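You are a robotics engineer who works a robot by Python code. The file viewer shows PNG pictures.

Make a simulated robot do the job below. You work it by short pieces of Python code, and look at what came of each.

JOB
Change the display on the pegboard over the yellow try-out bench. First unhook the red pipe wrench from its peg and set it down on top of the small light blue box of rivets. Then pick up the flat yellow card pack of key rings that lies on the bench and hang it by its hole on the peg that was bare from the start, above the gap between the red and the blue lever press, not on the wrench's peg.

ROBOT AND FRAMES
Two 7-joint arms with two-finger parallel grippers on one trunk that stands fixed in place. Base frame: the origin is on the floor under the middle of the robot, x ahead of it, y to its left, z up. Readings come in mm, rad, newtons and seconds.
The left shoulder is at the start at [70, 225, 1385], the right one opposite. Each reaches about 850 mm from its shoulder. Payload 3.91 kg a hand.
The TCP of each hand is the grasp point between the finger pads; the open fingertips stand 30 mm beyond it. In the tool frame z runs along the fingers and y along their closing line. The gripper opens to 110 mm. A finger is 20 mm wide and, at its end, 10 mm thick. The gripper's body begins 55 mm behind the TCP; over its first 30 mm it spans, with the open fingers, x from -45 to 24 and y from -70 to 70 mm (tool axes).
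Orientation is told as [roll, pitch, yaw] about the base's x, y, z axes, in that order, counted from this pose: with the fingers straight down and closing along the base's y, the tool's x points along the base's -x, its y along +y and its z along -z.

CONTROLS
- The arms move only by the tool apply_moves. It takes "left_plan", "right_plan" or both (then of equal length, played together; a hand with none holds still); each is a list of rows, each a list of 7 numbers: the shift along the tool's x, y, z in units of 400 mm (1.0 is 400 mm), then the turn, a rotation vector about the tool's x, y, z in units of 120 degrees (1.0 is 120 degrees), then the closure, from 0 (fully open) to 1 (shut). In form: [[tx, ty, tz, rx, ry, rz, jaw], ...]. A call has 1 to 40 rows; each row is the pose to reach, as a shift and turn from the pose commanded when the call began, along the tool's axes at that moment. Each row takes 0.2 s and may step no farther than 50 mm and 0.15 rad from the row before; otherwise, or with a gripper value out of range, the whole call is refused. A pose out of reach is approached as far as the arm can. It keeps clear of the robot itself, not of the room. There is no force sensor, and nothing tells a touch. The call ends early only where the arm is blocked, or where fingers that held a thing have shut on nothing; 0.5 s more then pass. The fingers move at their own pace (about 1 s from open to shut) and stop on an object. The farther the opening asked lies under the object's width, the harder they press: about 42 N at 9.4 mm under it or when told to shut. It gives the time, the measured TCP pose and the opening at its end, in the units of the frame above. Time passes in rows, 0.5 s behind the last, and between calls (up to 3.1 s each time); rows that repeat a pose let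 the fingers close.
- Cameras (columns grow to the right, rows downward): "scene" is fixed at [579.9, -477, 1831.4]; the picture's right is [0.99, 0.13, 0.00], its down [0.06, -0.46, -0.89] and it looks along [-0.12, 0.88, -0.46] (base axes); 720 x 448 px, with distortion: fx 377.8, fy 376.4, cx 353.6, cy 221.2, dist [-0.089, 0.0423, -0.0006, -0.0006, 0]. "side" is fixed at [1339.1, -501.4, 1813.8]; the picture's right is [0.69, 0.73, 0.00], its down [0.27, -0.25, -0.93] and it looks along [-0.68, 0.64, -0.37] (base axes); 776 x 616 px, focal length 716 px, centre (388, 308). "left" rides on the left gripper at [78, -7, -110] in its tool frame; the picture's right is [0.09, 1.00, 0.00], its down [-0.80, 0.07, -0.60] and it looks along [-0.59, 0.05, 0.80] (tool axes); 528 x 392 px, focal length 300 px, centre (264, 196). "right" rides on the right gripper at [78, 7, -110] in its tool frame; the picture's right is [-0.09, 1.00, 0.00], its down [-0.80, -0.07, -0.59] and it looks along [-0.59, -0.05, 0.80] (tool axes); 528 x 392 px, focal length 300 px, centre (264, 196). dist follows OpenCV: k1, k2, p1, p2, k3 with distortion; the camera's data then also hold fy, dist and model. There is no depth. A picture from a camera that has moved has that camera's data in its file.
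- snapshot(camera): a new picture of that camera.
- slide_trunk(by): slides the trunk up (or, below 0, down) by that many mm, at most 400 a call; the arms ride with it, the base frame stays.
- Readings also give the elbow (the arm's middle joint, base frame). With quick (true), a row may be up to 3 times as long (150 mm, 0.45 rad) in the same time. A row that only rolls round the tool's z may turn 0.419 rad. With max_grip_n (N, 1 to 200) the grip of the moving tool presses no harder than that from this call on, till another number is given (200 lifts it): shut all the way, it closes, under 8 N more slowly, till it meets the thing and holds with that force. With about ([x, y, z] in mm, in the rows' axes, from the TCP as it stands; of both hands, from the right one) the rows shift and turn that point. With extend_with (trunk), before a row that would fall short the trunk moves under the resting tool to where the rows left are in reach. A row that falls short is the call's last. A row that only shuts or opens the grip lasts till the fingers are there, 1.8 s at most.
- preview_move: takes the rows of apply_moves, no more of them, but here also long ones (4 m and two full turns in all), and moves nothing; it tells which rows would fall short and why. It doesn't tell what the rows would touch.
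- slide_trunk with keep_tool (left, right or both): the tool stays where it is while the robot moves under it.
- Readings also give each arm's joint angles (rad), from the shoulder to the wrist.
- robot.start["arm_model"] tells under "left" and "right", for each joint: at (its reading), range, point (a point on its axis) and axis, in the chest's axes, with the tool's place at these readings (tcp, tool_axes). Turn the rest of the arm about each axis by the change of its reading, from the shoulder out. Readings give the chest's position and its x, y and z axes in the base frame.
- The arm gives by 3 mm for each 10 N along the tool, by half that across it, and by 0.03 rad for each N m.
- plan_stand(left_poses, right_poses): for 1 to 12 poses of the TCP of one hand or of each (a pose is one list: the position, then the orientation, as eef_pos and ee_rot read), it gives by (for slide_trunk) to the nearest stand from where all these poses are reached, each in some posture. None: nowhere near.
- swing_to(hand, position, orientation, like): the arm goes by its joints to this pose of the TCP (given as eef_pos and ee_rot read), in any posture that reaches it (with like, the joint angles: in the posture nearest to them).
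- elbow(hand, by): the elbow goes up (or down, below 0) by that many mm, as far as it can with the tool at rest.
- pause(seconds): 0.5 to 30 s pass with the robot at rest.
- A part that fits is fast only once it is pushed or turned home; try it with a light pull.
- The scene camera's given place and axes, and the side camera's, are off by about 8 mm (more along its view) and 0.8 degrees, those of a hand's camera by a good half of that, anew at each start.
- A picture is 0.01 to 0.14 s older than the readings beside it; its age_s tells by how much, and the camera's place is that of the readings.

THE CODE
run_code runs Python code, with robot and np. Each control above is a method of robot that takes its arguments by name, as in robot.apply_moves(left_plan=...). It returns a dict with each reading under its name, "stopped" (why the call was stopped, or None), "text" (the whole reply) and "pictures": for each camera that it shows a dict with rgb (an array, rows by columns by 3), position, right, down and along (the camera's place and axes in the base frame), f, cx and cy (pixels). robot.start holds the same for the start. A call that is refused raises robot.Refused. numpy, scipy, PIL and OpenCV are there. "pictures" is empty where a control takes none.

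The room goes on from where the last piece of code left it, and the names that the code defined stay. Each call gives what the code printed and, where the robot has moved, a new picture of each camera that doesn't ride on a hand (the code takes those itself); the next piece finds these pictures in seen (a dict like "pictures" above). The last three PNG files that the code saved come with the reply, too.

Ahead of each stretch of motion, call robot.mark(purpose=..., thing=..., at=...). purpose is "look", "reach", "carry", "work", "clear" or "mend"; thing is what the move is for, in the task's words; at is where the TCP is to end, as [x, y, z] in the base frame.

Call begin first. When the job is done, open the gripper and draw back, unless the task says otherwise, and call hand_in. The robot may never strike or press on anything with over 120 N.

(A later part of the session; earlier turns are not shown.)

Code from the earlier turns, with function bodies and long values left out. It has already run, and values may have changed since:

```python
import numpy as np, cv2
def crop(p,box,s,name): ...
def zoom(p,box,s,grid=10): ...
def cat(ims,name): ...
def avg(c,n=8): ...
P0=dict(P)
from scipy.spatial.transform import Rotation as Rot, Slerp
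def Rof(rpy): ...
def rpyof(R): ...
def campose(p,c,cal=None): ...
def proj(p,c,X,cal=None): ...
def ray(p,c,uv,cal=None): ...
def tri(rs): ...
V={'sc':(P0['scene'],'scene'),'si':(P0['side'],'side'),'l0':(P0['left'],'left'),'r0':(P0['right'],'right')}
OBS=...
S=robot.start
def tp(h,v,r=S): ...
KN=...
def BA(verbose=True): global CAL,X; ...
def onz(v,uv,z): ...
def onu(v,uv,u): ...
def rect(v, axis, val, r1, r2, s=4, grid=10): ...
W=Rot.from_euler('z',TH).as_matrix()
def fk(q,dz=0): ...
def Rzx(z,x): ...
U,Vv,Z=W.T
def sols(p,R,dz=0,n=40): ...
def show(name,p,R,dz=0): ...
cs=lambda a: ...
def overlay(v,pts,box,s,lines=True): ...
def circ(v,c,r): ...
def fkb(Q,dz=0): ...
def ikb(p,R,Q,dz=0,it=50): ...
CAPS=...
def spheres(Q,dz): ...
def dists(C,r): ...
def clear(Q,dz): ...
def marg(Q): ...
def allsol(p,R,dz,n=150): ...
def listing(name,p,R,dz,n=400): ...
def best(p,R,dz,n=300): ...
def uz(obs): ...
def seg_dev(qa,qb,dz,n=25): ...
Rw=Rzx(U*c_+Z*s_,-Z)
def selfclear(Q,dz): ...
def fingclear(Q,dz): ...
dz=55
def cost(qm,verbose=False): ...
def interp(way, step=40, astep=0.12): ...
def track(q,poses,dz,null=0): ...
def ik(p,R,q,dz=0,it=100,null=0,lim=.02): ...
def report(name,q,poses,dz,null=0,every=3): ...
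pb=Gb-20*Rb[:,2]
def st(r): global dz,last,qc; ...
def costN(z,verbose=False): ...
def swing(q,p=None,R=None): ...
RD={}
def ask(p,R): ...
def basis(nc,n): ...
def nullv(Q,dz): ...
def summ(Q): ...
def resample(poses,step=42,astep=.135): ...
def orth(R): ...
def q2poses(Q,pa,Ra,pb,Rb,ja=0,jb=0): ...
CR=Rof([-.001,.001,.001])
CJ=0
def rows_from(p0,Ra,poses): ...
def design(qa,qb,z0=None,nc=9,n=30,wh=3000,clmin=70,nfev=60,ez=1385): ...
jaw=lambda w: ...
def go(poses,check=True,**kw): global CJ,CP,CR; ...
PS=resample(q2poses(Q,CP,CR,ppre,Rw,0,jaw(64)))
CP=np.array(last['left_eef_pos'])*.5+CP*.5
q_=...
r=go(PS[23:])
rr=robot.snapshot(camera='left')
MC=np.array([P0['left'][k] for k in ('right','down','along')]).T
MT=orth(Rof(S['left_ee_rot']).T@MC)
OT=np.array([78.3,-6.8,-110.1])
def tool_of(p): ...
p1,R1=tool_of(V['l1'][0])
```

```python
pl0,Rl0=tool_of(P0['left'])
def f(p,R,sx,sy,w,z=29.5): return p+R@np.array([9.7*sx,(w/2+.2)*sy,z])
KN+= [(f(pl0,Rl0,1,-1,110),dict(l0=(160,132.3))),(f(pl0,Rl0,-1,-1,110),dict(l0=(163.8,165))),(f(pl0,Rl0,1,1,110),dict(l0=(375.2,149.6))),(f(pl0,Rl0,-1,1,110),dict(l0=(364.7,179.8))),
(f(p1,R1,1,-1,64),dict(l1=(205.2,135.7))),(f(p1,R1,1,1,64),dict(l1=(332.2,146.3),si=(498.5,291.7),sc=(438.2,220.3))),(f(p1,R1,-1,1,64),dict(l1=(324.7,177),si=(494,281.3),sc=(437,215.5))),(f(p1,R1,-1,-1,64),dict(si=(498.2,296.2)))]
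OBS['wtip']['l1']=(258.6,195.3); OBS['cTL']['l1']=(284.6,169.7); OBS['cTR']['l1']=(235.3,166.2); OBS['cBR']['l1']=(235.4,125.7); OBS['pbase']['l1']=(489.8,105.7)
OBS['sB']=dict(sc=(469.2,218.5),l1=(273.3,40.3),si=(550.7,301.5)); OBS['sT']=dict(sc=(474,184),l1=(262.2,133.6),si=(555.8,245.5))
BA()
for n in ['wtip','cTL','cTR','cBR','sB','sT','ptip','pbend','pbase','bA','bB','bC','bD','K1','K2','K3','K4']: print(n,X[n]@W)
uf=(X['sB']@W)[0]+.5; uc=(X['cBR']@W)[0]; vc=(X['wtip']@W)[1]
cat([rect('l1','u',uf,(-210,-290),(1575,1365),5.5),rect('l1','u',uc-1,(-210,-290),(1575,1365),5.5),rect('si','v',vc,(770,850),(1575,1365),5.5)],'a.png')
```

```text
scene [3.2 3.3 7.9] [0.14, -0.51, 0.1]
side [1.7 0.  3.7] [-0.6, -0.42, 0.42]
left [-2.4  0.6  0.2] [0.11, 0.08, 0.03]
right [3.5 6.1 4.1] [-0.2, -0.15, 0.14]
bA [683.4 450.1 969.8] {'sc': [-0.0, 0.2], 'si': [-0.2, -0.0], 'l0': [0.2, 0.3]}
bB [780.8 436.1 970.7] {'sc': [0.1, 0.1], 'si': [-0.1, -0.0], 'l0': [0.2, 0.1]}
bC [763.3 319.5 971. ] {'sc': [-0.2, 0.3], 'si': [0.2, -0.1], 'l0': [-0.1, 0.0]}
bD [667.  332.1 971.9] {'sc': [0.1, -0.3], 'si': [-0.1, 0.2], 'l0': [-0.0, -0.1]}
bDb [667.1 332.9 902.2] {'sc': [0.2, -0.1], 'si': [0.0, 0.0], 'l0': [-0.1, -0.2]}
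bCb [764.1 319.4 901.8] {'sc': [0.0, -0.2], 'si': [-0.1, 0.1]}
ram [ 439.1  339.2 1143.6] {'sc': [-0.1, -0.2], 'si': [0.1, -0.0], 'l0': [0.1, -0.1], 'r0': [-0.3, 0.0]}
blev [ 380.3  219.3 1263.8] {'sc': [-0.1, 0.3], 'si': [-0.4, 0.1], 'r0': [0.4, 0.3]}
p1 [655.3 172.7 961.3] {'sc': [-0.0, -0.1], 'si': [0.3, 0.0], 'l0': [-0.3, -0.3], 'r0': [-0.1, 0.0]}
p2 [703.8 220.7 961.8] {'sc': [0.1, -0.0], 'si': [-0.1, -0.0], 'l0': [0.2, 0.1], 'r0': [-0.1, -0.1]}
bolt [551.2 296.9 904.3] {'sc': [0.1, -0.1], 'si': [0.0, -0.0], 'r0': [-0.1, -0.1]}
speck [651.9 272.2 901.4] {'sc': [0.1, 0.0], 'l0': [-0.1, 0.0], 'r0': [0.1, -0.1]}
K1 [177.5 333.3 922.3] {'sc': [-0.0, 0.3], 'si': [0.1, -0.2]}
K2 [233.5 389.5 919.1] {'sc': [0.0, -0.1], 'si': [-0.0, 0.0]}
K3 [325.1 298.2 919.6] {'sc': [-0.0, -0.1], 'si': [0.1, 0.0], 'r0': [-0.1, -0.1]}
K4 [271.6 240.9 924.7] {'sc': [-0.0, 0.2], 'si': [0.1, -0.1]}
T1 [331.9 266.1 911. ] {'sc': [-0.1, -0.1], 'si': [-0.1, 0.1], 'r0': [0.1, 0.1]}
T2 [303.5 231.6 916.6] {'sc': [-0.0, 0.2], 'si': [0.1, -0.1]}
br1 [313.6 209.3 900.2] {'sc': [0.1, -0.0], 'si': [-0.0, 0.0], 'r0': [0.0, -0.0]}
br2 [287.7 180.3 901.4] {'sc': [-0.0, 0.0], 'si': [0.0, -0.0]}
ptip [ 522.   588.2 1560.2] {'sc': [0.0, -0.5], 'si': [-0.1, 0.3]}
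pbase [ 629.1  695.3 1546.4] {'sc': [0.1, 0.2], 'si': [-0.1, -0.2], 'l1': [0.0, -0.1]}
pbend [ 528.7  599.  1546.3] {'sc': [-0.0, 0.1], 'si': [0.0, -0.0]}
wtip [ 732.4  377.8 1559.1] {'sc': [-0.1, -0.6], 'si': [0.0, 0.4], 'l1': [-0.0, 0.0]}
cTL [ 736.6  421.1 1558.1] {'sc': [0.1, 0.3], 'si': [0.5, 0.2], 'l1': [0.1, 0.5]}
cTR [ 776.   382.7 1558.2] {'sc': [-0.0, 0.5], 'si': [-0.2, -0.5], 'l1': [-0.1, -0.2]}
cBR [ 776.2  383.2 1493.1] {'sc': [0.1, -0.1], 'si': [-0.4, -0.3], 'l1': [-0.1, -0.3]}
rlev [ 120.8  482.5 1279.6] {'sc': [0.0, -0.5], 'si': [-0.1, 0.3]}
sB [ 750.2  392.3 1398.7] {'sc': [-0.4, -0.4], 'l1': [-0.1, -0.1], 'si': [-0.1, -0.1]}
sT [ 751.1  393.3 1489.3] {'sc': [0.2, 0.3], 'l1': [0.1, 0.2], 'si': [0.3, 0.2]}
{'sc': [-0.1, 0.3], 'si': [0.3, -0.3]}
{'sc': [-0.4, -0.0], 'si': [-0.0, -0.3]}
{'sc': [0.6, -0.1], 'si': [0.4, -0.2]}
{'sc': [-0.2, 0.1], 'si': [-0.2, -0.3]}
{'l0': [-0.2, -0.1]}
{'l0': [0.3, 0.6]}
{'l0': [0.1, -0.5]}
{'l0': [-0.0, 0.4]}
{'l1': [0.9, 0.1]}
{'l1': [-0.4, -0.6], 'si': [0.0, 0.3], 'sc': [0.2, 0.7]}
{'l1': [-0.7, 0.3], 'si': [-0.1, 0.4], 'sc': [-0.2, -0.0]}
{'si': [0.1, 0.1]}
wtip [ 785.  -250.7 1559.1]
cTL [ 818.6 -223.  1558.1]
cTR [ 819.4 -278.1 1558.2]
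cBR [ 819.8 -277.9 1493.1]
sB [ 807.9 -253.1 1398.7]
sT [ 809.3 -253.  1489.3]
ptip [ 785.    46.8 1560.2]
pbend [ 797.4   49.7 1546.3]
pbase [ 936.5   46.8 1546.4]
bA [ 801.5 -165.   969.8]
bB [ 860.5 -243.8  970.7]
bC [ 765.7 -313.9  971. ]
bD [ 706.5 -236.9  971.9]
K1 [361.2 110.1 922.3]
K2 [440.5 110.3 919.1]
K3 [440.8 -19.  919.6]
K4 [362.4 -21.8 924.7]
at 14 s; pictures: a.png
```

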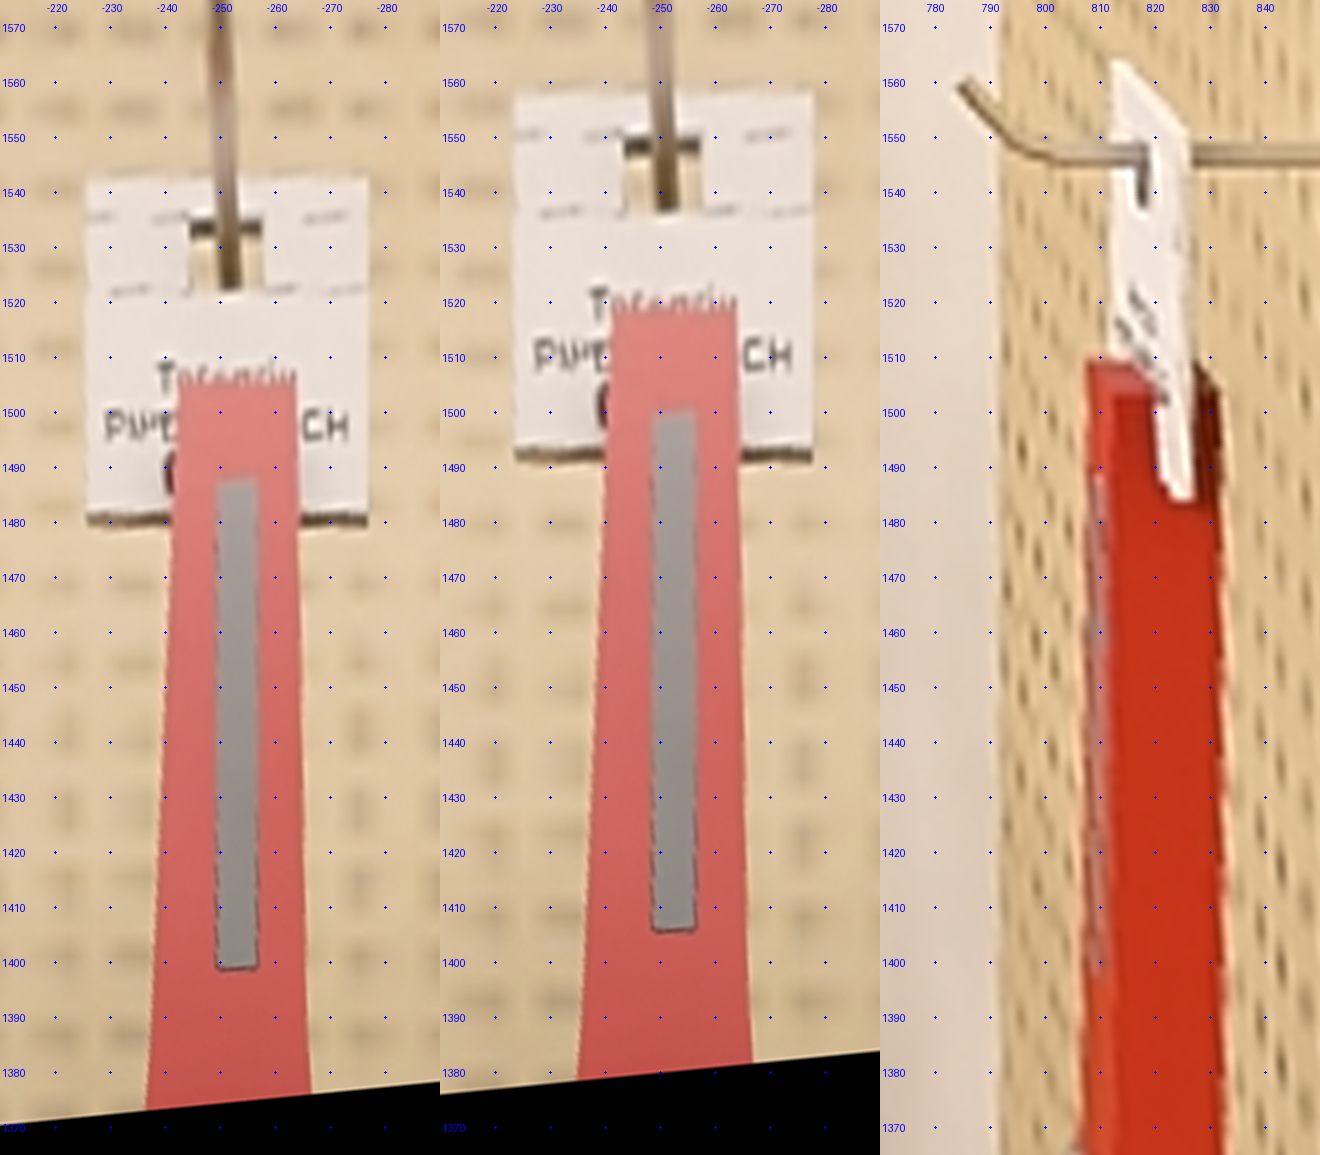

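```python
def sync():
    global CP,CR
    p=robot.snapshot(camera='left')['pictures']['left']; CP,CR=tool_of(p); CR=orth(CR); return CP,CR
def look(tag,n=4):
    for c,k in (('left','l'),('scene','sc'),('side','si')):
        robot.snapshot(camera=c)
    for c,k in (('scene','sc'),('side','si'),('left','l')): V[k+tag]=(avg(c,n),c)
    p,R=tool_of(V['l'+tag][0]); print('tool(w)',p@W,'err',(p-CP)@W,(Rot.from_matrix(R@CR.T).as_rotvec()@W).round(4).tolist()); return p,orth(R)
def ease(a,b,ts):
    rv=Rot.from_matrix(a[1].T@b[1]).as_rotvec()
    return [(a[0]+(b[0]-a[0])*t,a[1]@Rot.from_rotvec(rv*t).as_matrix(),a[2]+(b[2]-a[2])*t) for t in ts]
CP=p1*.7+.3*np.array(last['left_eef_pos'])
pg=W@[796.5,-252,1390]
robot.mark(purpose='reach',thing='red pipe wrench',at=[float(x) for x in pg])
r=go(ease((CP,CR,CJ),(pg,Rw,jaw(48)),[.2,.48,.74,.92,1]))
p2,R2=look('2')
cat([zoom(V['l2'][0],(120,0,420,260),3.5,40)],'a.png'); cat([zoom(V['si2'][0],(500,185,600,385),5),zoom(V['sc2'][0],(420,140,520,270),7)],'b.png')
```

```text
t 14.9 stopped None tcp(w) [ 798.5 -251.2 1388.1] w 48.6 dz 54.1 [1.87, 0.52, -2.46, 1.23, -0.28, -1.52, 2.5] elb [ 491.8   21.6 1502.2] cl 34 wrench
  predicted q [1.86, 0.5, -2.45, 1.2, -0.3, -1.5, 2.51] pose err(w) [ 2.   0.8 -1.9] rot err [-0.002, -0.001, 0.003]
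scene noise 1.198477468374264
side noise 1.0895475136854214
left noise 1.6875501471839287
tool(w) [ 799.1 -250.9 1388.9] err [ 2.6  1.1 -1.1] [-0.0035, 0.001, 0.0004]
at 15 s; pictures: scene, side, a.png, b.png
```

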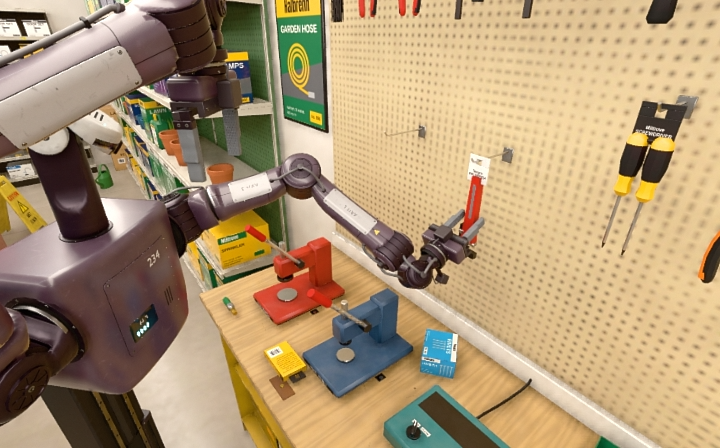

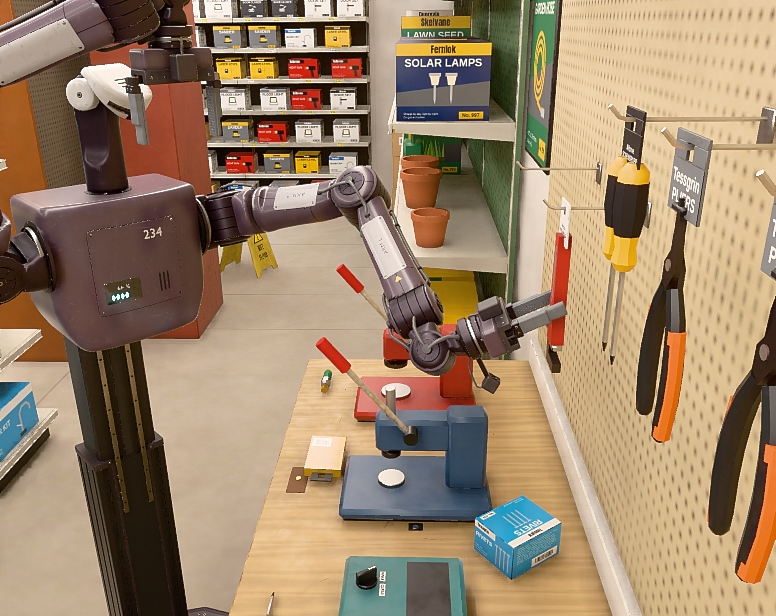

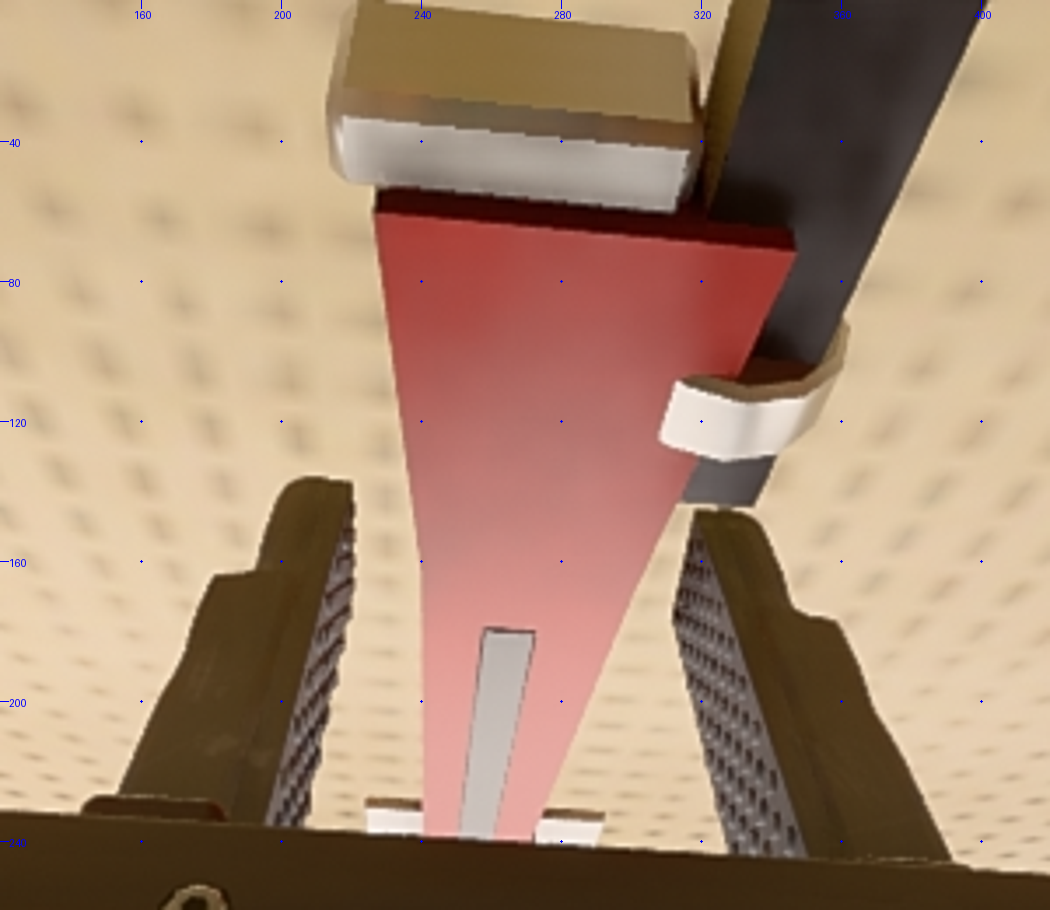

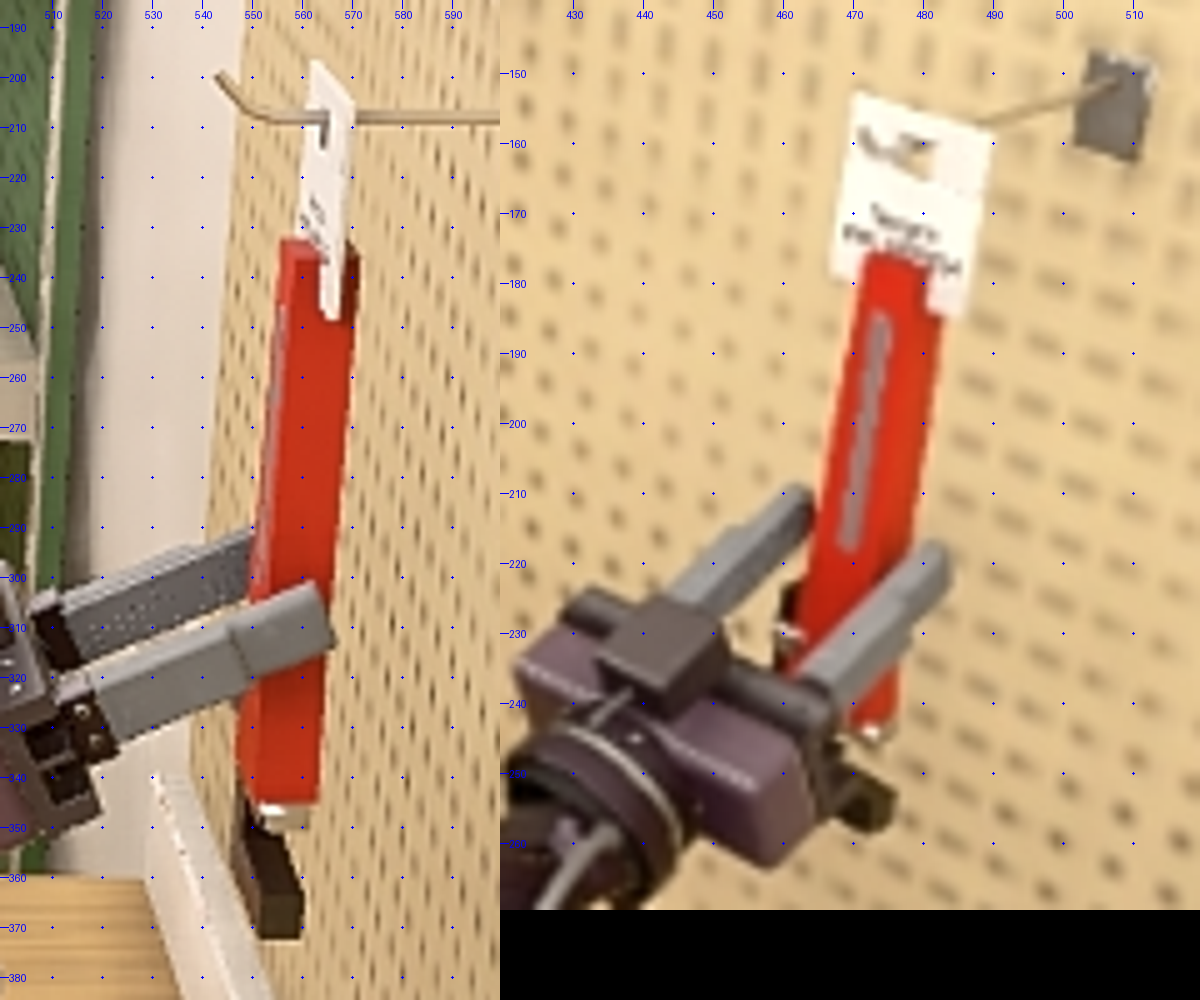

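```python
def onv(v,uv,val):
    o,d=ray(*V[v],uv); o=o@W; d=d@W; return o+d*(val-o[1])/d[1]
im=V['si'][0]['rgb']
for y in (280,300,320): print(y,[(x,tuple(int(c) for c in im[y,x])) for x in range(546,570)])
for uv in [(565.5,300),(552.5,300)]: print(onv('si',uv,-265.7))
print(onv('si2',(566.5,313),-251-24.3),(p2+R2@[10,-24.3,30])@W)
print(tri([ray(*V['l1'],(273.3,40.3)),ray(*V['l2'],(265.2,180.2))])@W)
cat([rect('l2','u',809,(-210,-290),(1450,1310),7),rect('si2','v',-265.7,(770,850),(1450,1280),6)],'a.png')
```

```text
280 [(546, (216, 184, 138)), (547, (222, 191, 145)), (548, (218, 187, 142)), (549, (221, 191, 146)), (550, (189, 155, 112)), (551, (255, 207, 169)), (552, (159, 91, 63)), (553, (206, 129, 109)), (554, (198, 97, 76)), (555, (196, 65, 40)), (556, (196, 52, 24)), (557, (199, 53, 25)), (558, (199, 53, 25)), (559, (199, 53, 25)), (560, (198, 53, 25)), (561, (199, 53, 26)), (562, (198, 53, 26)), (563, (198, 53, 26)), (564, (198, 53, 26)), (565, (198, 53, 25)), (566, (196, 54, 27)), (567, (174, 49, 21)), (568, (197, 107, 75)), (569, (232, 180, 142))]
300 [(546, (210, 179, 134)), (547, (215, 183, 139)), (548, (201, 165, 121)), (549, (237, 184, 144)), (550, (158, 81, 51)), (551, (195, 111, 90)), (552, (177, 84, 65)), (553, (200, 81, 57)), (554, (191, 51, 23)), (555, (200, 53, 26)), (556, (200, 52, 25)), (557, (199, 52, 25)), (558, (199, 53, 25)), (559, (199, 53, 25)), (560, (199, 53, 25)), (561, (199, 52, 25)), (562, (199, 53, 25)), (563, (199, 52, 25)), (564, (198, 52, 26)), (565, (183, 49, 22)), (566, (162, 61, 30)), (567, (254, 196, 157)), (568, (216, 181, 137)), (569, (219, 188, 142))]
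320 [(546, (205, 175, 139)), (547, (176, 130, 103)), (548, (176, 94, 71)), (549, (188, 72, 45)), (550, (207, 75, 46)), (551, (213, 76, 47)), (552, (196, 56, 28)), (553, (195, 52, 24)), (554, (197, 53, 26)), (555, (198, 53, 25)), (556, (198, 52, 25)), (557, (198, 52, 25)), (558, (198, 53, 25)), (559, (198, 52, 25)), (560, (198, 53, 26)), (561, (197, 52, 25)), (562, (197, 54, 26)), (563, (188, 53, 25)), (564, (166, 57, 27)), (565, (244, 176, 138)), (566, (226, 185, 142)), (567, (217, 184, 139)), (568, (218, 186, 141)), (569, (195, 164, 120))]
[ 827.8 -265.7 1406.2]
[ 808.  -265.7 1406.1]
[ 828.9 -275.3 1388.6] [ 830.5 -275.1 1392.6]
[ 811.6 -252.3 1401.2]
at 15 s; pictures: a.png
```

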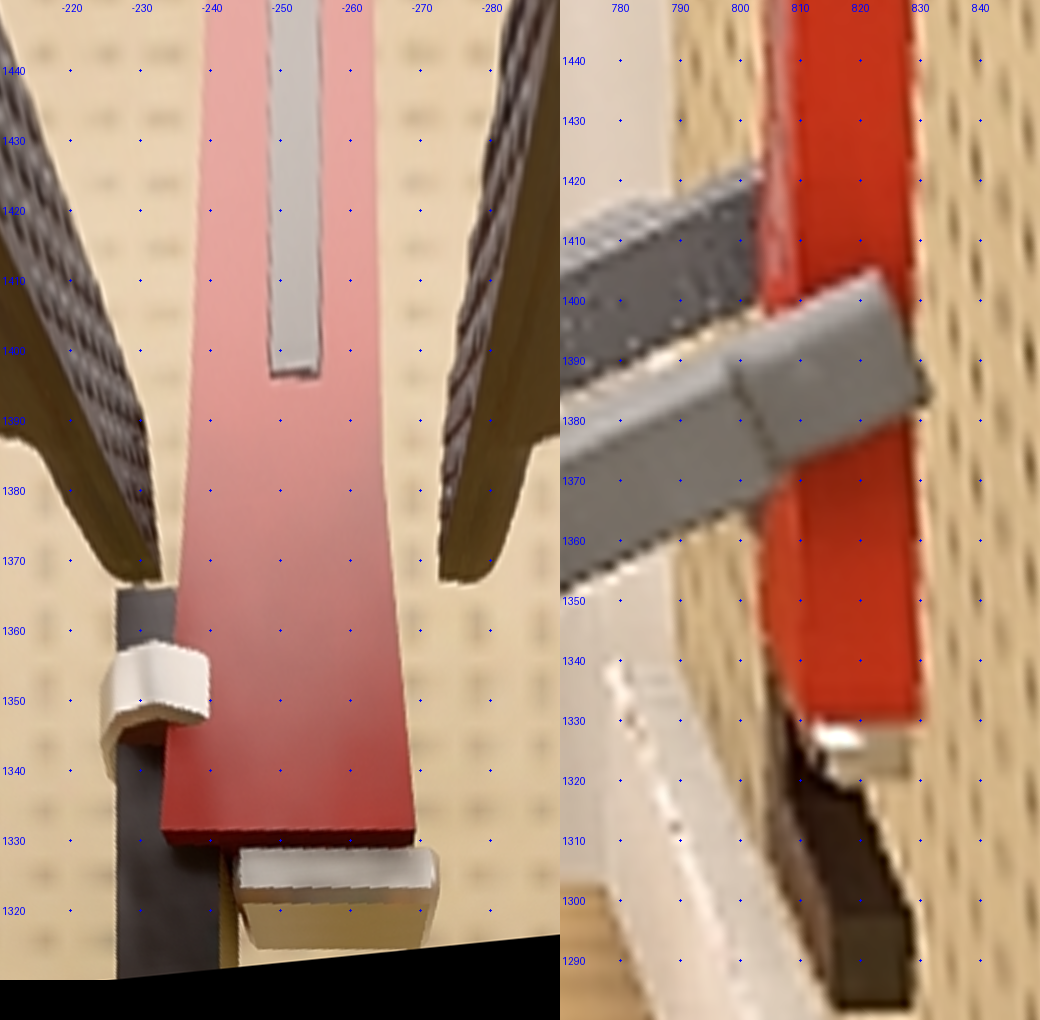

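```python
pc=CP-2.5*U+.5*Z
r=go([(pc,CR,jaw(36)),(pc,CR,1.0)])
p3,R3=look('3')
cat([zoom(V['l3'][0],(120,0,420,260),3.5,40)],'a.png'); cat([zoom(V['si3'][0],(500,185,600,385),5),zoom(V['sc3'][0],(420,140,520,270),7)],'b.png')
```

```text
t 15.7 stopped None tcp(w) [ 795.5 -251.7 1389.8] w 32.4 dz 54.1 [1.88, 0.52, -2.45, 1.24, -0.28, -1.52, 2.49] elb [ 490.8   24.1 1502.5] cl 36 wrench
  predicted q [1.86, 0.51, -2.45, 1.21, -0.28, -1.51, 2.49] pose err(w) [ 1.5  0.3 -0.7] rot err [-0.001, 0.004, -0.002]
scene noise 1.1962727462981209
side noise 1.0896454535618871
left noise 1.6167424853242436
tool(w) [ 796.6 -251.4 1388.6] err [ 2.6  0.6 -1.9] [-0.0031, 0.0035, -0.0023]
at 16 s; pictures: scene, side, a.png, b.png
```

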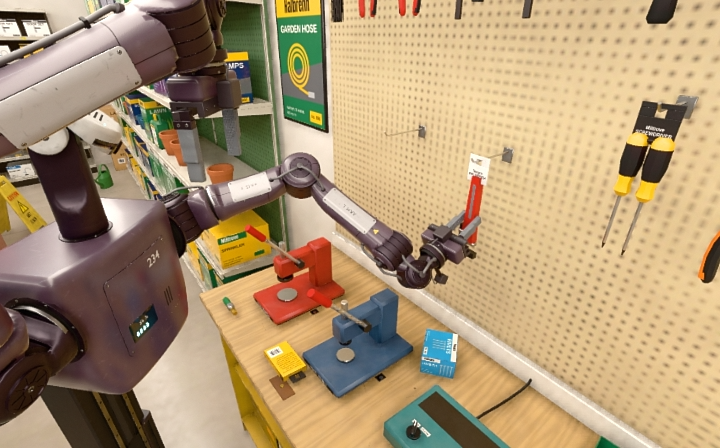

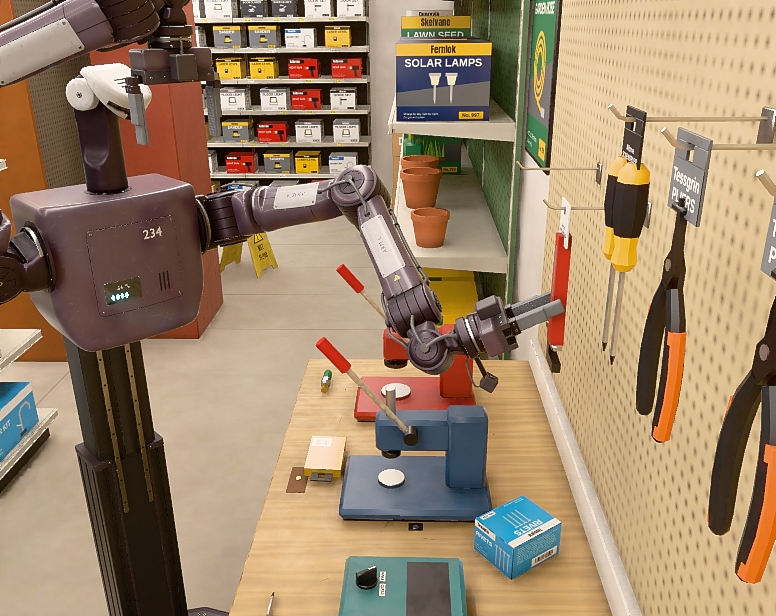

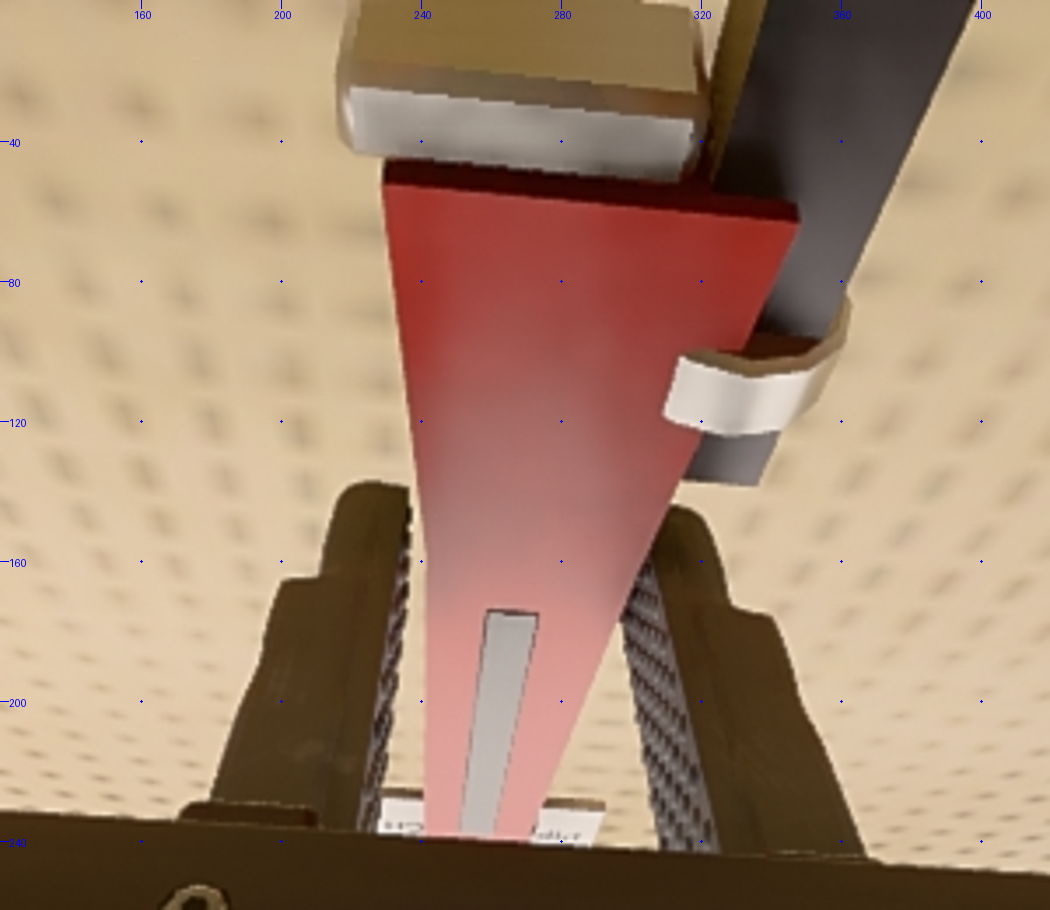

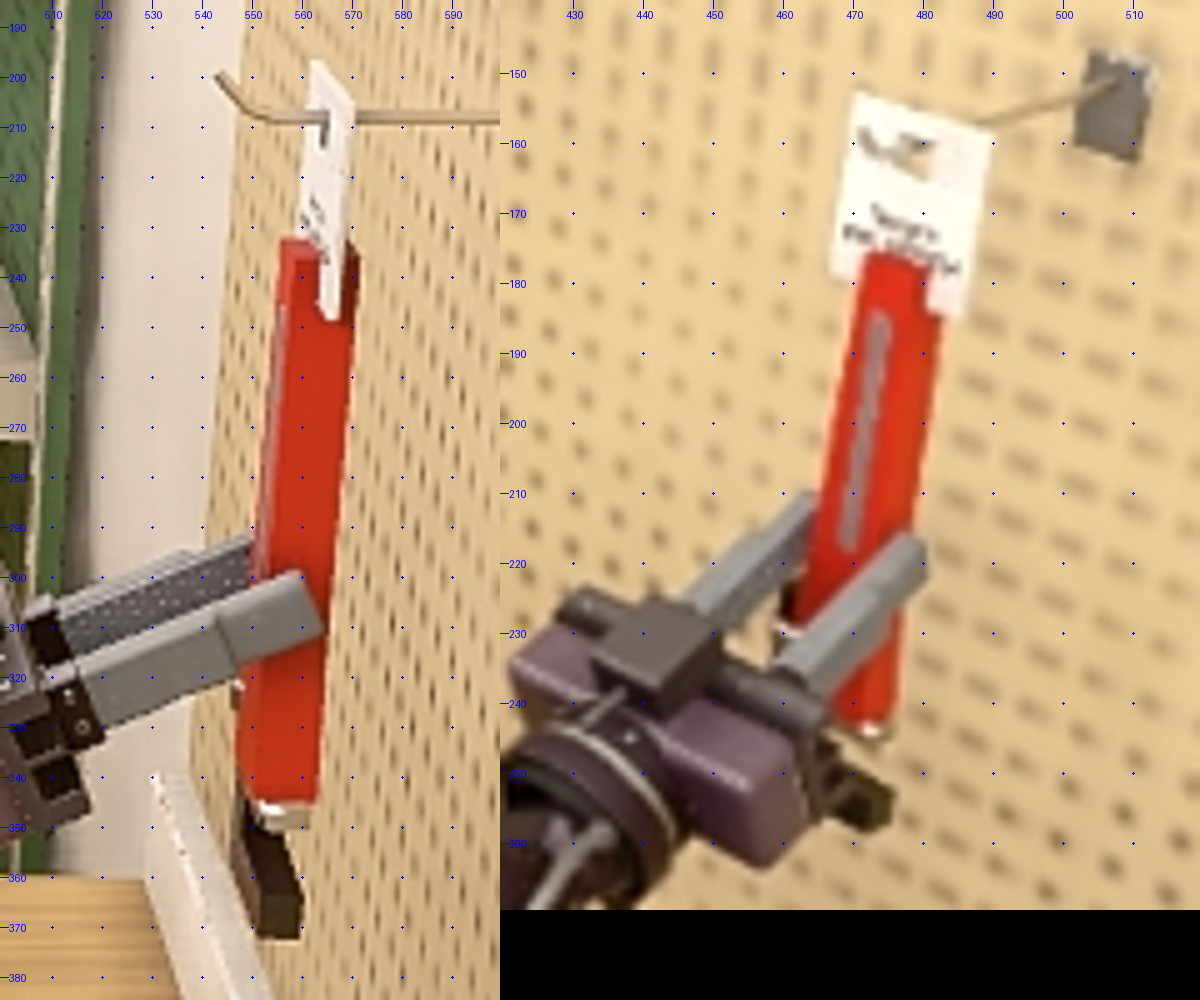

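```python
p4,R4=look('4')
print(np.abs(V['l4'][0]['rgb'].astype(float)-V['l3'][0]['rgb']).mean())
print(last['text'])
cat([zoom(V['l3'][0],(180,120,360,250),4,40),zoom(V['l4'][0],(180,120,360,250),4,40)],'a.png')
```

```text
scene noise 1.1959420709151898
side noise 1.0910948389639585
left noise 7.289116131213446
tool(w) [ 796.6 -251.4 1388.6] err [ 2.6  0.6 -1.9] [-0.0031, 0.0035, -0.0023]
5.2951823721913005
time_s: 15.7
left_eef_pos: [740.5, 384.5, 1389.8]
left_ee_rot: [-3.14, -1.138, -2.36]
left_gripper_width: 32.4
left_joint angles: [1.878, 0.522, -2.454, 1.243, -0.278, -1.525, 2.492]
left_elbow: [330.0, 364.1, 1502.5]
right_eef_pos: [307.6, 26.9, 1672.5]
right_ee_rot: [0.0, 0.003, 0.001]
right_gripper_width: 110.2
right_joint angles: [2.883, 0.157, -2.068, 1.255, 0.77, 2.009, -1.367]
right_elbow: [156.1, -252.5, 1726.8]
left joints allow a turn about the tool's z of: [6.283, -3.491]
trunk travel left (down, up): [-935.0, 5.0]
chest position: [5.5, 1.4, 1439.3]
chest axes: [[1.0, -0.0001, -0.0041], [0.0001, 1.0, -0.001], [0.0041, 0.001, 1.0]]
at 16 s; pictures: a.png
```

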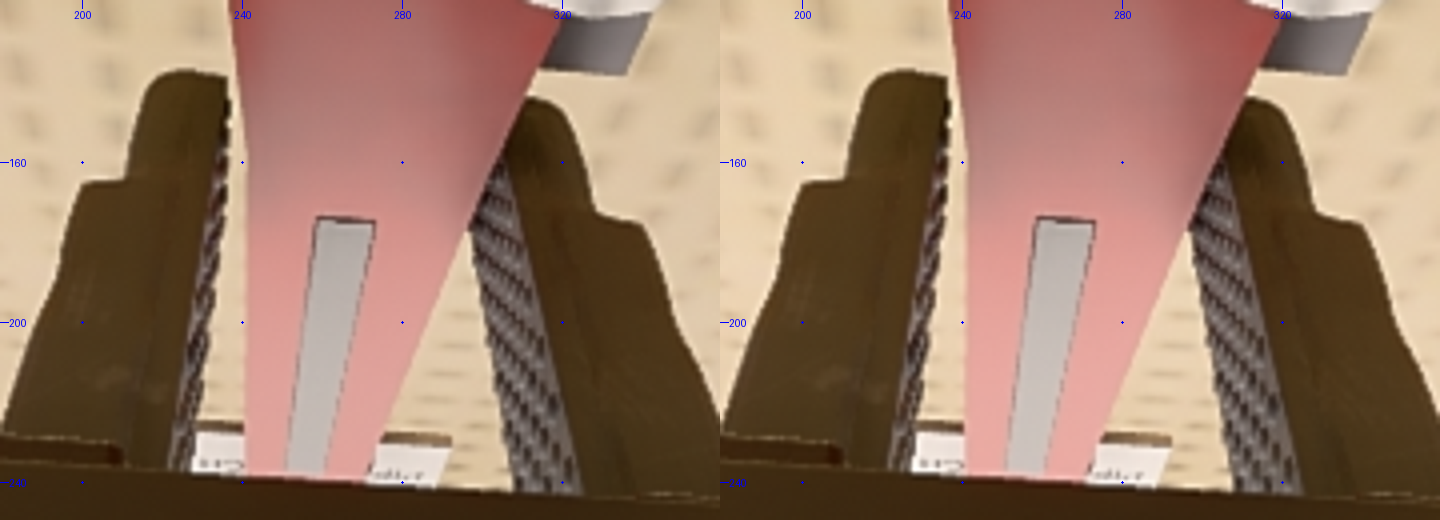

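```python
robot.mark(purpose='carry',thing='red pipe wrench',at=[float(x) for x in pb])
b=CP.copy()
wr=CAPS.pop('wrench')
r=go([(b+du*U+dh*Z,CR,1.) for du,dh in [(-1,4.5),(-9,5.6),(-18,6),(-25,9),(-31,14.5),(-37,20),(-45,23),(-55,23)]])
p5,R5=look('5')
cat([zoom(V['l5'][0],(120,0,420,260),3.5,40)],'a.png'); cat([zoom(V['si5'][0],(480,165,580,385),5),zoom(V['sc5'][0],(410,130,510,270),7)],'b.png')
```

```text
t 17.7 stopped None tcp(w) [ 740.8 -248.  1410.8] w 32.4 dz 54.0 [1.96, 0.6, -2.38, 1.48, -0.32, -1.67, 2.42] elb [ 490.    51.  1521.9] cl 132 blever
  predicted q [1.94, 0.58, -2.36, 1.44, -0.34, -1.66, 2.43] pose err(w) [ 1.8  4.  -2.7] rot err [0.001, 0.005, 0.002]
scene noise 1.1987461086024715
side noise 1.0899268001368156
left noise 1.8924110993524657
tool(w) [ 741.  -249.9 1409.7] err [ 2.   2.1 -3.8] [-0.0002, 0.0035, -0.0033]
at 18 s; pictures: scene, side, a.png, b.png
```

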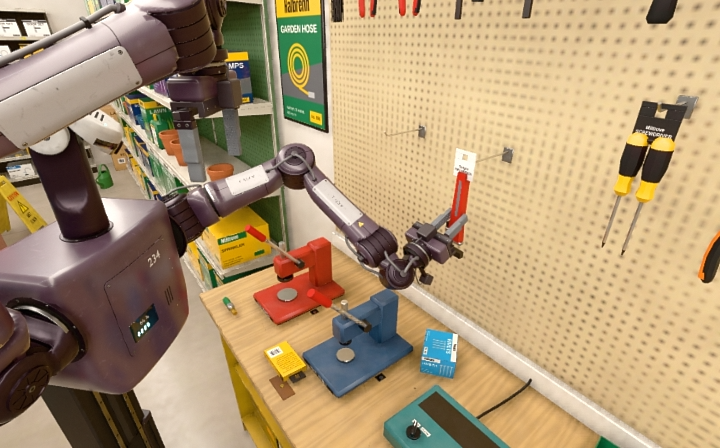

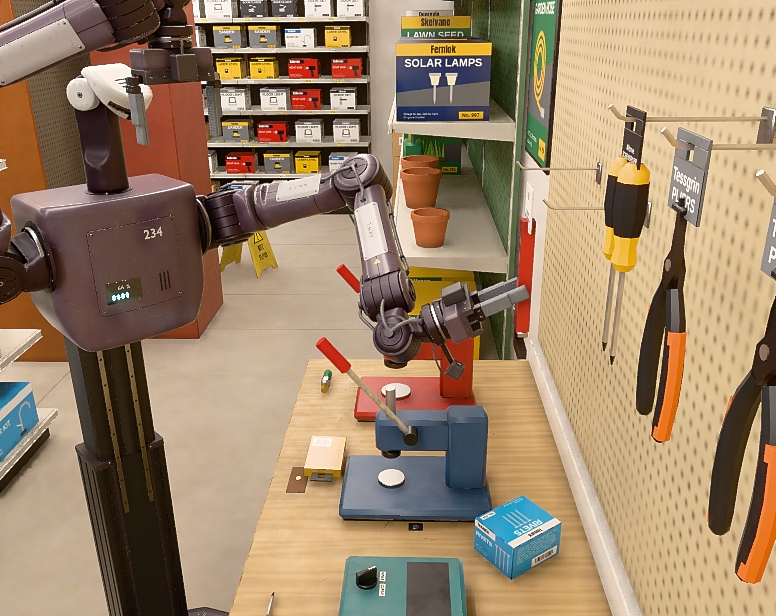

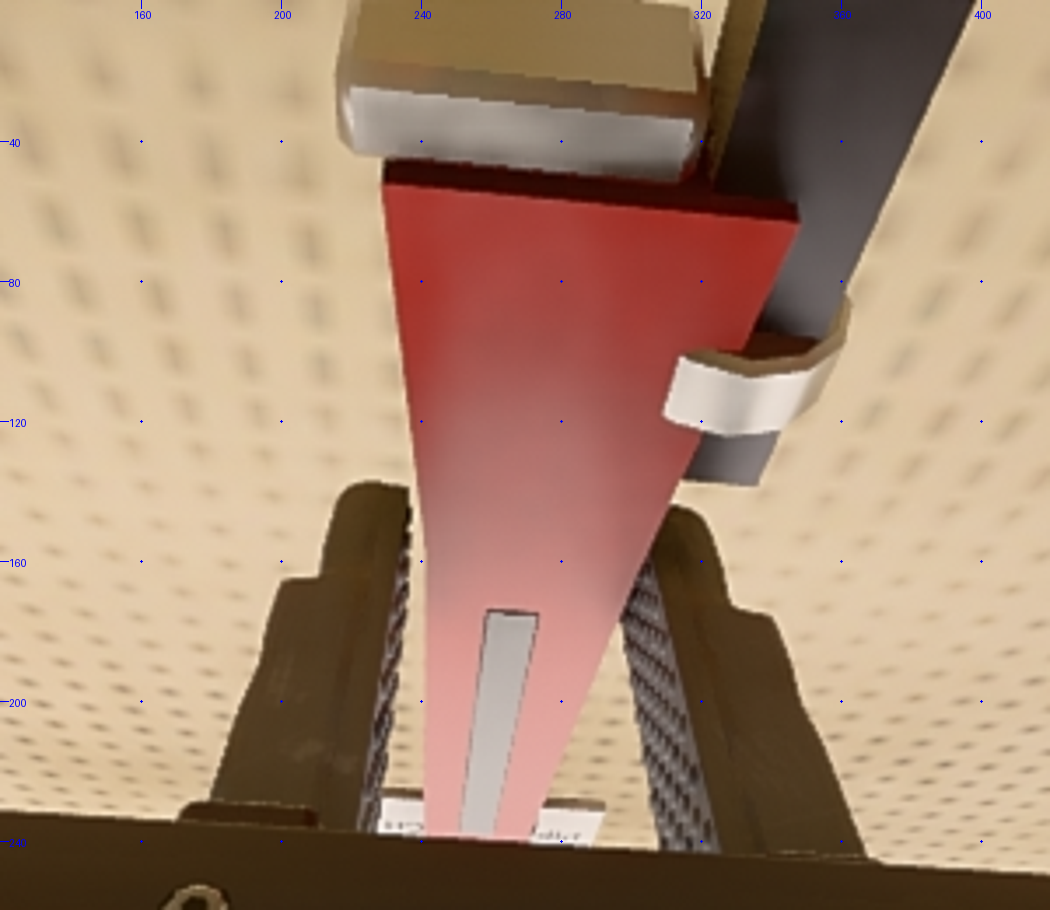

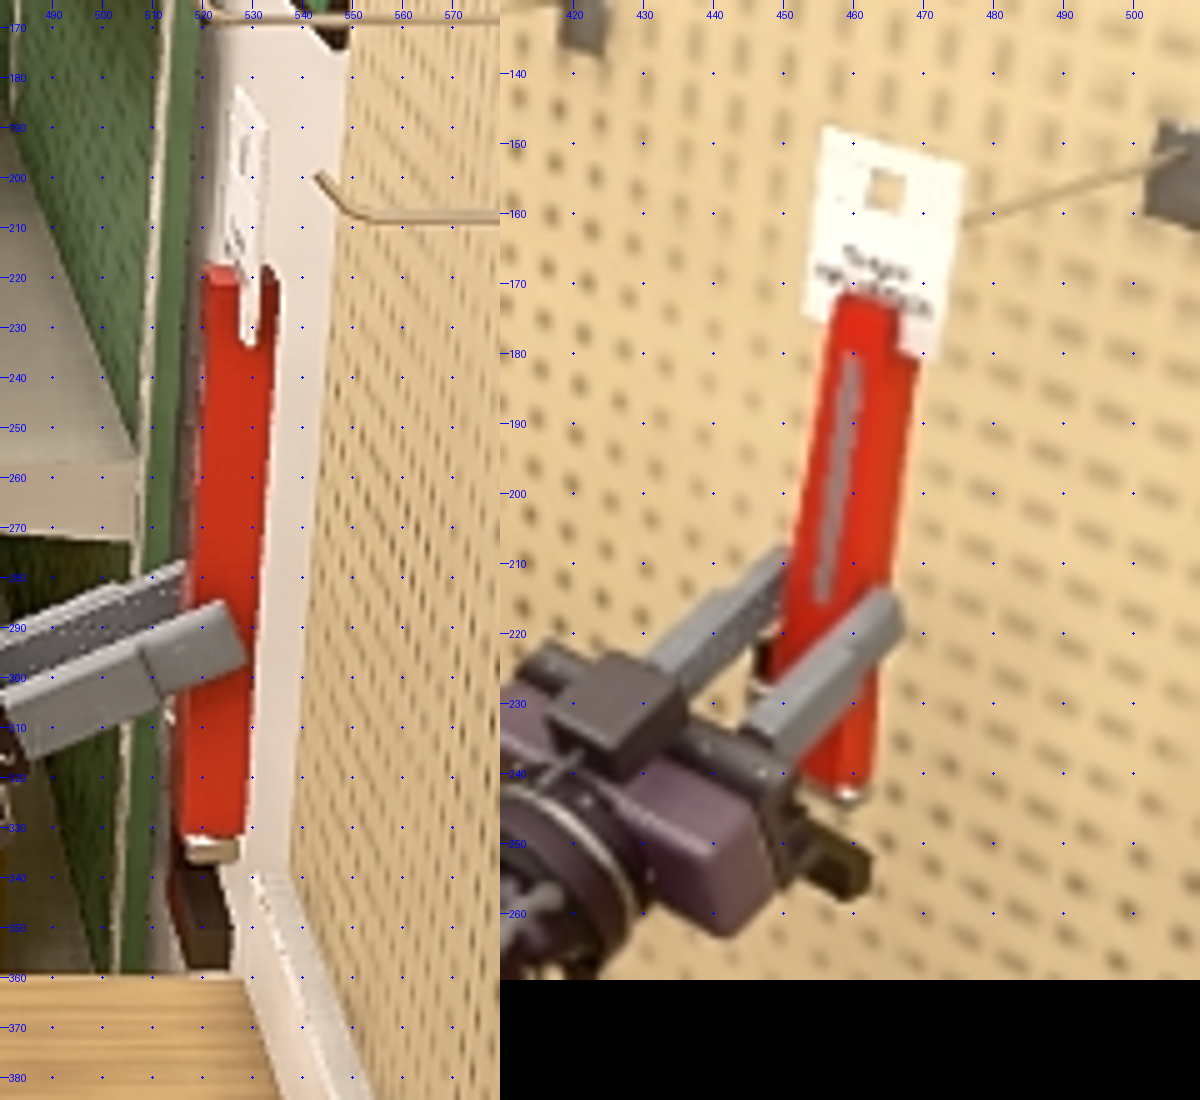

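```python
BOX=np.mean([X[k] for k in ['bA','bB','bC','bD']],0); print(BOX,BOX@W)
def totool(w,p,R): return (np.array(w,float)@W.T-p)@R
Gt=totool([819,-251,1395],p3,R3)
WP=totool([[819,-223,1558],[819,-250,1558],[819,-278,1558],[819,-250,1535],[829,-250,1507],[812,-225,1288],[812,-277,1288],[827,-225,1288],[827,-277,1288]],p3,R3)
sm=lambda t:np.clip(t,0,1)**2*(3-2*np.clip(t,0,1))
def slerp(Ra,Rb,t): return Ra@Rot.from_rotvec(Rot.from_matrix(Ra.T@Rb).as_rotvec()*t).as_matrix()
OFF=W@np.array([2,1.5,-3.])
for psi,la in ((8,8),(3,8),(0,10),(3,10)):
    dirx=np.r_[cs(psi),0]; lat=np.cross(dirx,Z); c_,s_=cs(25); Rb=Rzx(-Z*c_+dirx*s_,-dirx)
    pb=BOX+la*lat+[0,0,9.5]-Rb@Gt-OFF; ph=pb+25*Z
    dense=[]
    for t in np.linspace(0,1,80):
        p=CP+(ph-CP)*np.array([sm((t-.15)/.75),sm((t-.15)/.75),t]); dense.append((p,slerp(CR,Rb,np.clip((t-.1)/.8,0,1)*.6+.4*sm((t-.1)/.8)),1.))
    ps=resample(dense,30,.11)
    ps=ease((CP,CR,1.),ps[0],[.35])+ps[:-1]+ease(ps[-2],ps[-1],[.65,1])
    q_=report(f'carry {psi} {la}',qc,ps,dz,0,0)
    C=np.array([p+OFF+WP@R.T for p,R,_ in dense])@W; c,nm=dists(C,np.zeros(len(WP))); print('  wrench cl',[(int(a),b) for a,b in zip(c[::8],nm[::8].tolist())],'max u',C[...,0].max().round(),q_.round(2).tolist())
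    print('  ',robot.preview_move(left_plan=rows_from(CP,CR,ps+[(pb-4*Z,Rb,1.)]))['text'])
    report('  down',q_,[(pb-2*Z,Rb,1.)],dz,0,1)
```

```text
[723.7 384.4 970.8] [ 783.5 -239.9  970.8]
carry 8 8 20 min cl 49 bcol elbow 98 blever maxerr 0.001 marg 0.18
  wrench cl [(14, 'wpeg'), (17, 'wpeg'), (50, 'wpeg'), (95, 'wpeg'), (79, 'wall'), (47, 'wall'), (23, 'wall'), (11, 'wall'), (8, 'wall'), (11, 'wall')] max u 929.0 [1.39, 0.45, -2.05, 0.56, -0.69, 0.18, 2.06]
   every row is in reach
  down 1 min cl 49 bcol elbow 69 blever maxerr 0.001 marg 0.37
   0 [1.31, 0.37, -2.07, 0.4, -0.65, 0.24, 2.06] [ 467.  -18. 1355.] [ 771. -244. 1004.] 49 bcol 69 0.001
carry 3 8 21 min cl 40 bcol elbow 103 blever maxerr 0.001 marg 0.18
  wrench cl [(14, 'wpeg'), (17, 'wpeg'), (50, 'wpeg'), (95, 'wpeg'), (80, 'wall'), (49, 'wall'), (27, 'wall'), (16, 'wall'), (15, 'wall'), (19, 'wall')] max u 922.0 [1.42, 0.46, -2.19, 0.6, -0.6, 0.27, 2.09]
   every row is in reach
  down 1 min cl 40 bcol elbow 77 blever maxerr 0.001 marg 0.36
   0 [1.34, 0.39, -2.21, 0.46, -0.56, 0.32, 2.09] [ 472.  -12. 1362.] [ 771. -243. 1004.] 40 bcol 77 0.001
carry 0 10 21 min cl 36 bcol elbow 103 blever maxerr 0.001 marg 0.18
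  wrench cl [(14, 'wpeg'), (17, 'wpeg'), (49, 'wpeg'), (95, 'wpeg'), (81, 'wall'), (51, 'wall'), (30, 'wall'), (21, 'wall'), (20, 'wall'), (25, 'wall')] max u 917.0 [1.44, 0.46, -2.27, 0.62, -0.55, 0.32, 2.11]
   every row is in reach
  down 1 min cl 36 bcol elbow 81 blever maxerr 0.000 marg 0.29
   0 [1.36, 0.4, -2.28, 0.49, -0.5, 0.36, 2.11] [ 474.  -10. 1366.] [ 770. -244. 1004.] 36 bcol 81 0.000
carry 3 10 21 min cl 42 bcol elbow 103 blever maxerr 0.001 marg 0.18
  wrench cl [(14, 'wpeg'), (17, 'wpeg'), (50, 'wpeg'), (95, 'wpeg'), (80, 'wall'), (50, 'wall'), (28, 'wall'), (17, 'wall'), (16, 'wall'), (20, 'wall')] max u 921.0 [1.42, 0.46, -2.19, 0.6, -0.61, 0.27, 2.09]
   every row is in reach
  down 1 min cl 42 bcol elbow 77 blever maxerr 0.001 marg 0.36
   0 [1.34, 0.39, -2.2, 0.46, -0.56, 0.32, 2.09] [ 472.  -12. 1363.] [ 770. -245. 1004.] 42 bcol 77 0.001
at 18 s; pictures: scene, side
```

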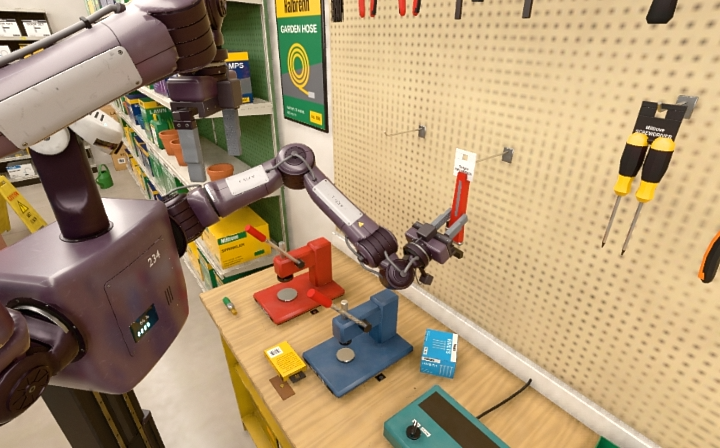

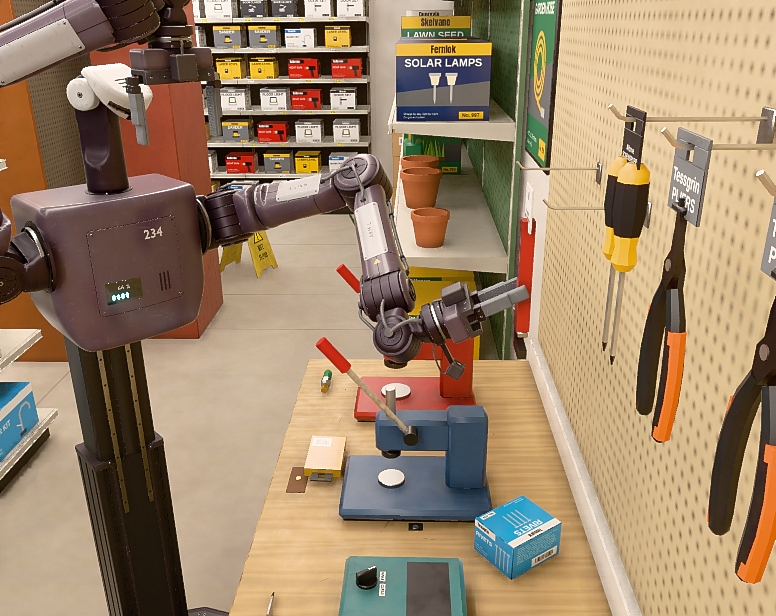

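```python
psi,la=3,8
dirx=np.r_[cs(psi),0]; lat=np.cross(dirx,Z); c_,s_=cs(25); Rb=Rzx(-Z*c_+dirx*s_,-dirx)
pb=BOX+la*lat+[0,0,9.5]-Rb@Gt-OFF; ph=pb+25*Z
dense=[]
for t in np.linspace(0,1,80):
    h=sm((t-.3)/.7); dense.append((CP+(ph-CP)*np.array([h,h,t]),slerp(CR,Rb,np.clip((t-.1)/.8,0,1)*.6+.4*sm((t-.1)/.8)),1.))
ps=resample(dense,30,.11); ps=ease((CP,CR,1.),ps[0],[.35])+ps[:-1]+ease(ps[-2],ps[-1],[.65,1])
report('carry',qc,ps,dz,0,0)
robot.mark(purpose='carry',thing='red pipe wrench onto the light blue box of rivets',at=[float(x) for x in pb])
r=go(ps)
p6,R6=look('6')
cat([zoom(V['l6'][0],(0,0,528,300),2.5,40)],'a.png'); cat([zoom(V['si6'][0],(440,440,620,600),4.5,20),zoom(V['sc6'][0],(370,280,520,400),5,20)],'b.png')
```

```text
carry 21 min cl 40 bcol elbow 101 blever maxerr 0.001 marg 0.18
t 23.0 stopped None tcp(w) [ 775.1 -240.8 1029. ] w 32.4 dz 55.2 [1.43, 0.51, -2.13, 0.66, -0.63, 0.21, 2.05] elb [ 490.9   13.4 1390.8] cl 35 bcol
  predicted q [1.42, 0.46, -2.16, 0.59, -0.62, 0.26, 2.06] pose err(w) [ 4.   2.6 -1.7] rot err [0.004, -0.003, 0.005]
scene noise 1.1987857520917786
side noise 1.0900190518300277
left noise 3.7986964759949706
tool(w) [ 775.  -238.3 1026.8] err [ 4.   5.  -3.8] [0.0033, -0.0019, 0.0046]
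at 23 s; pictures: scene, side, a.png, b.png
```

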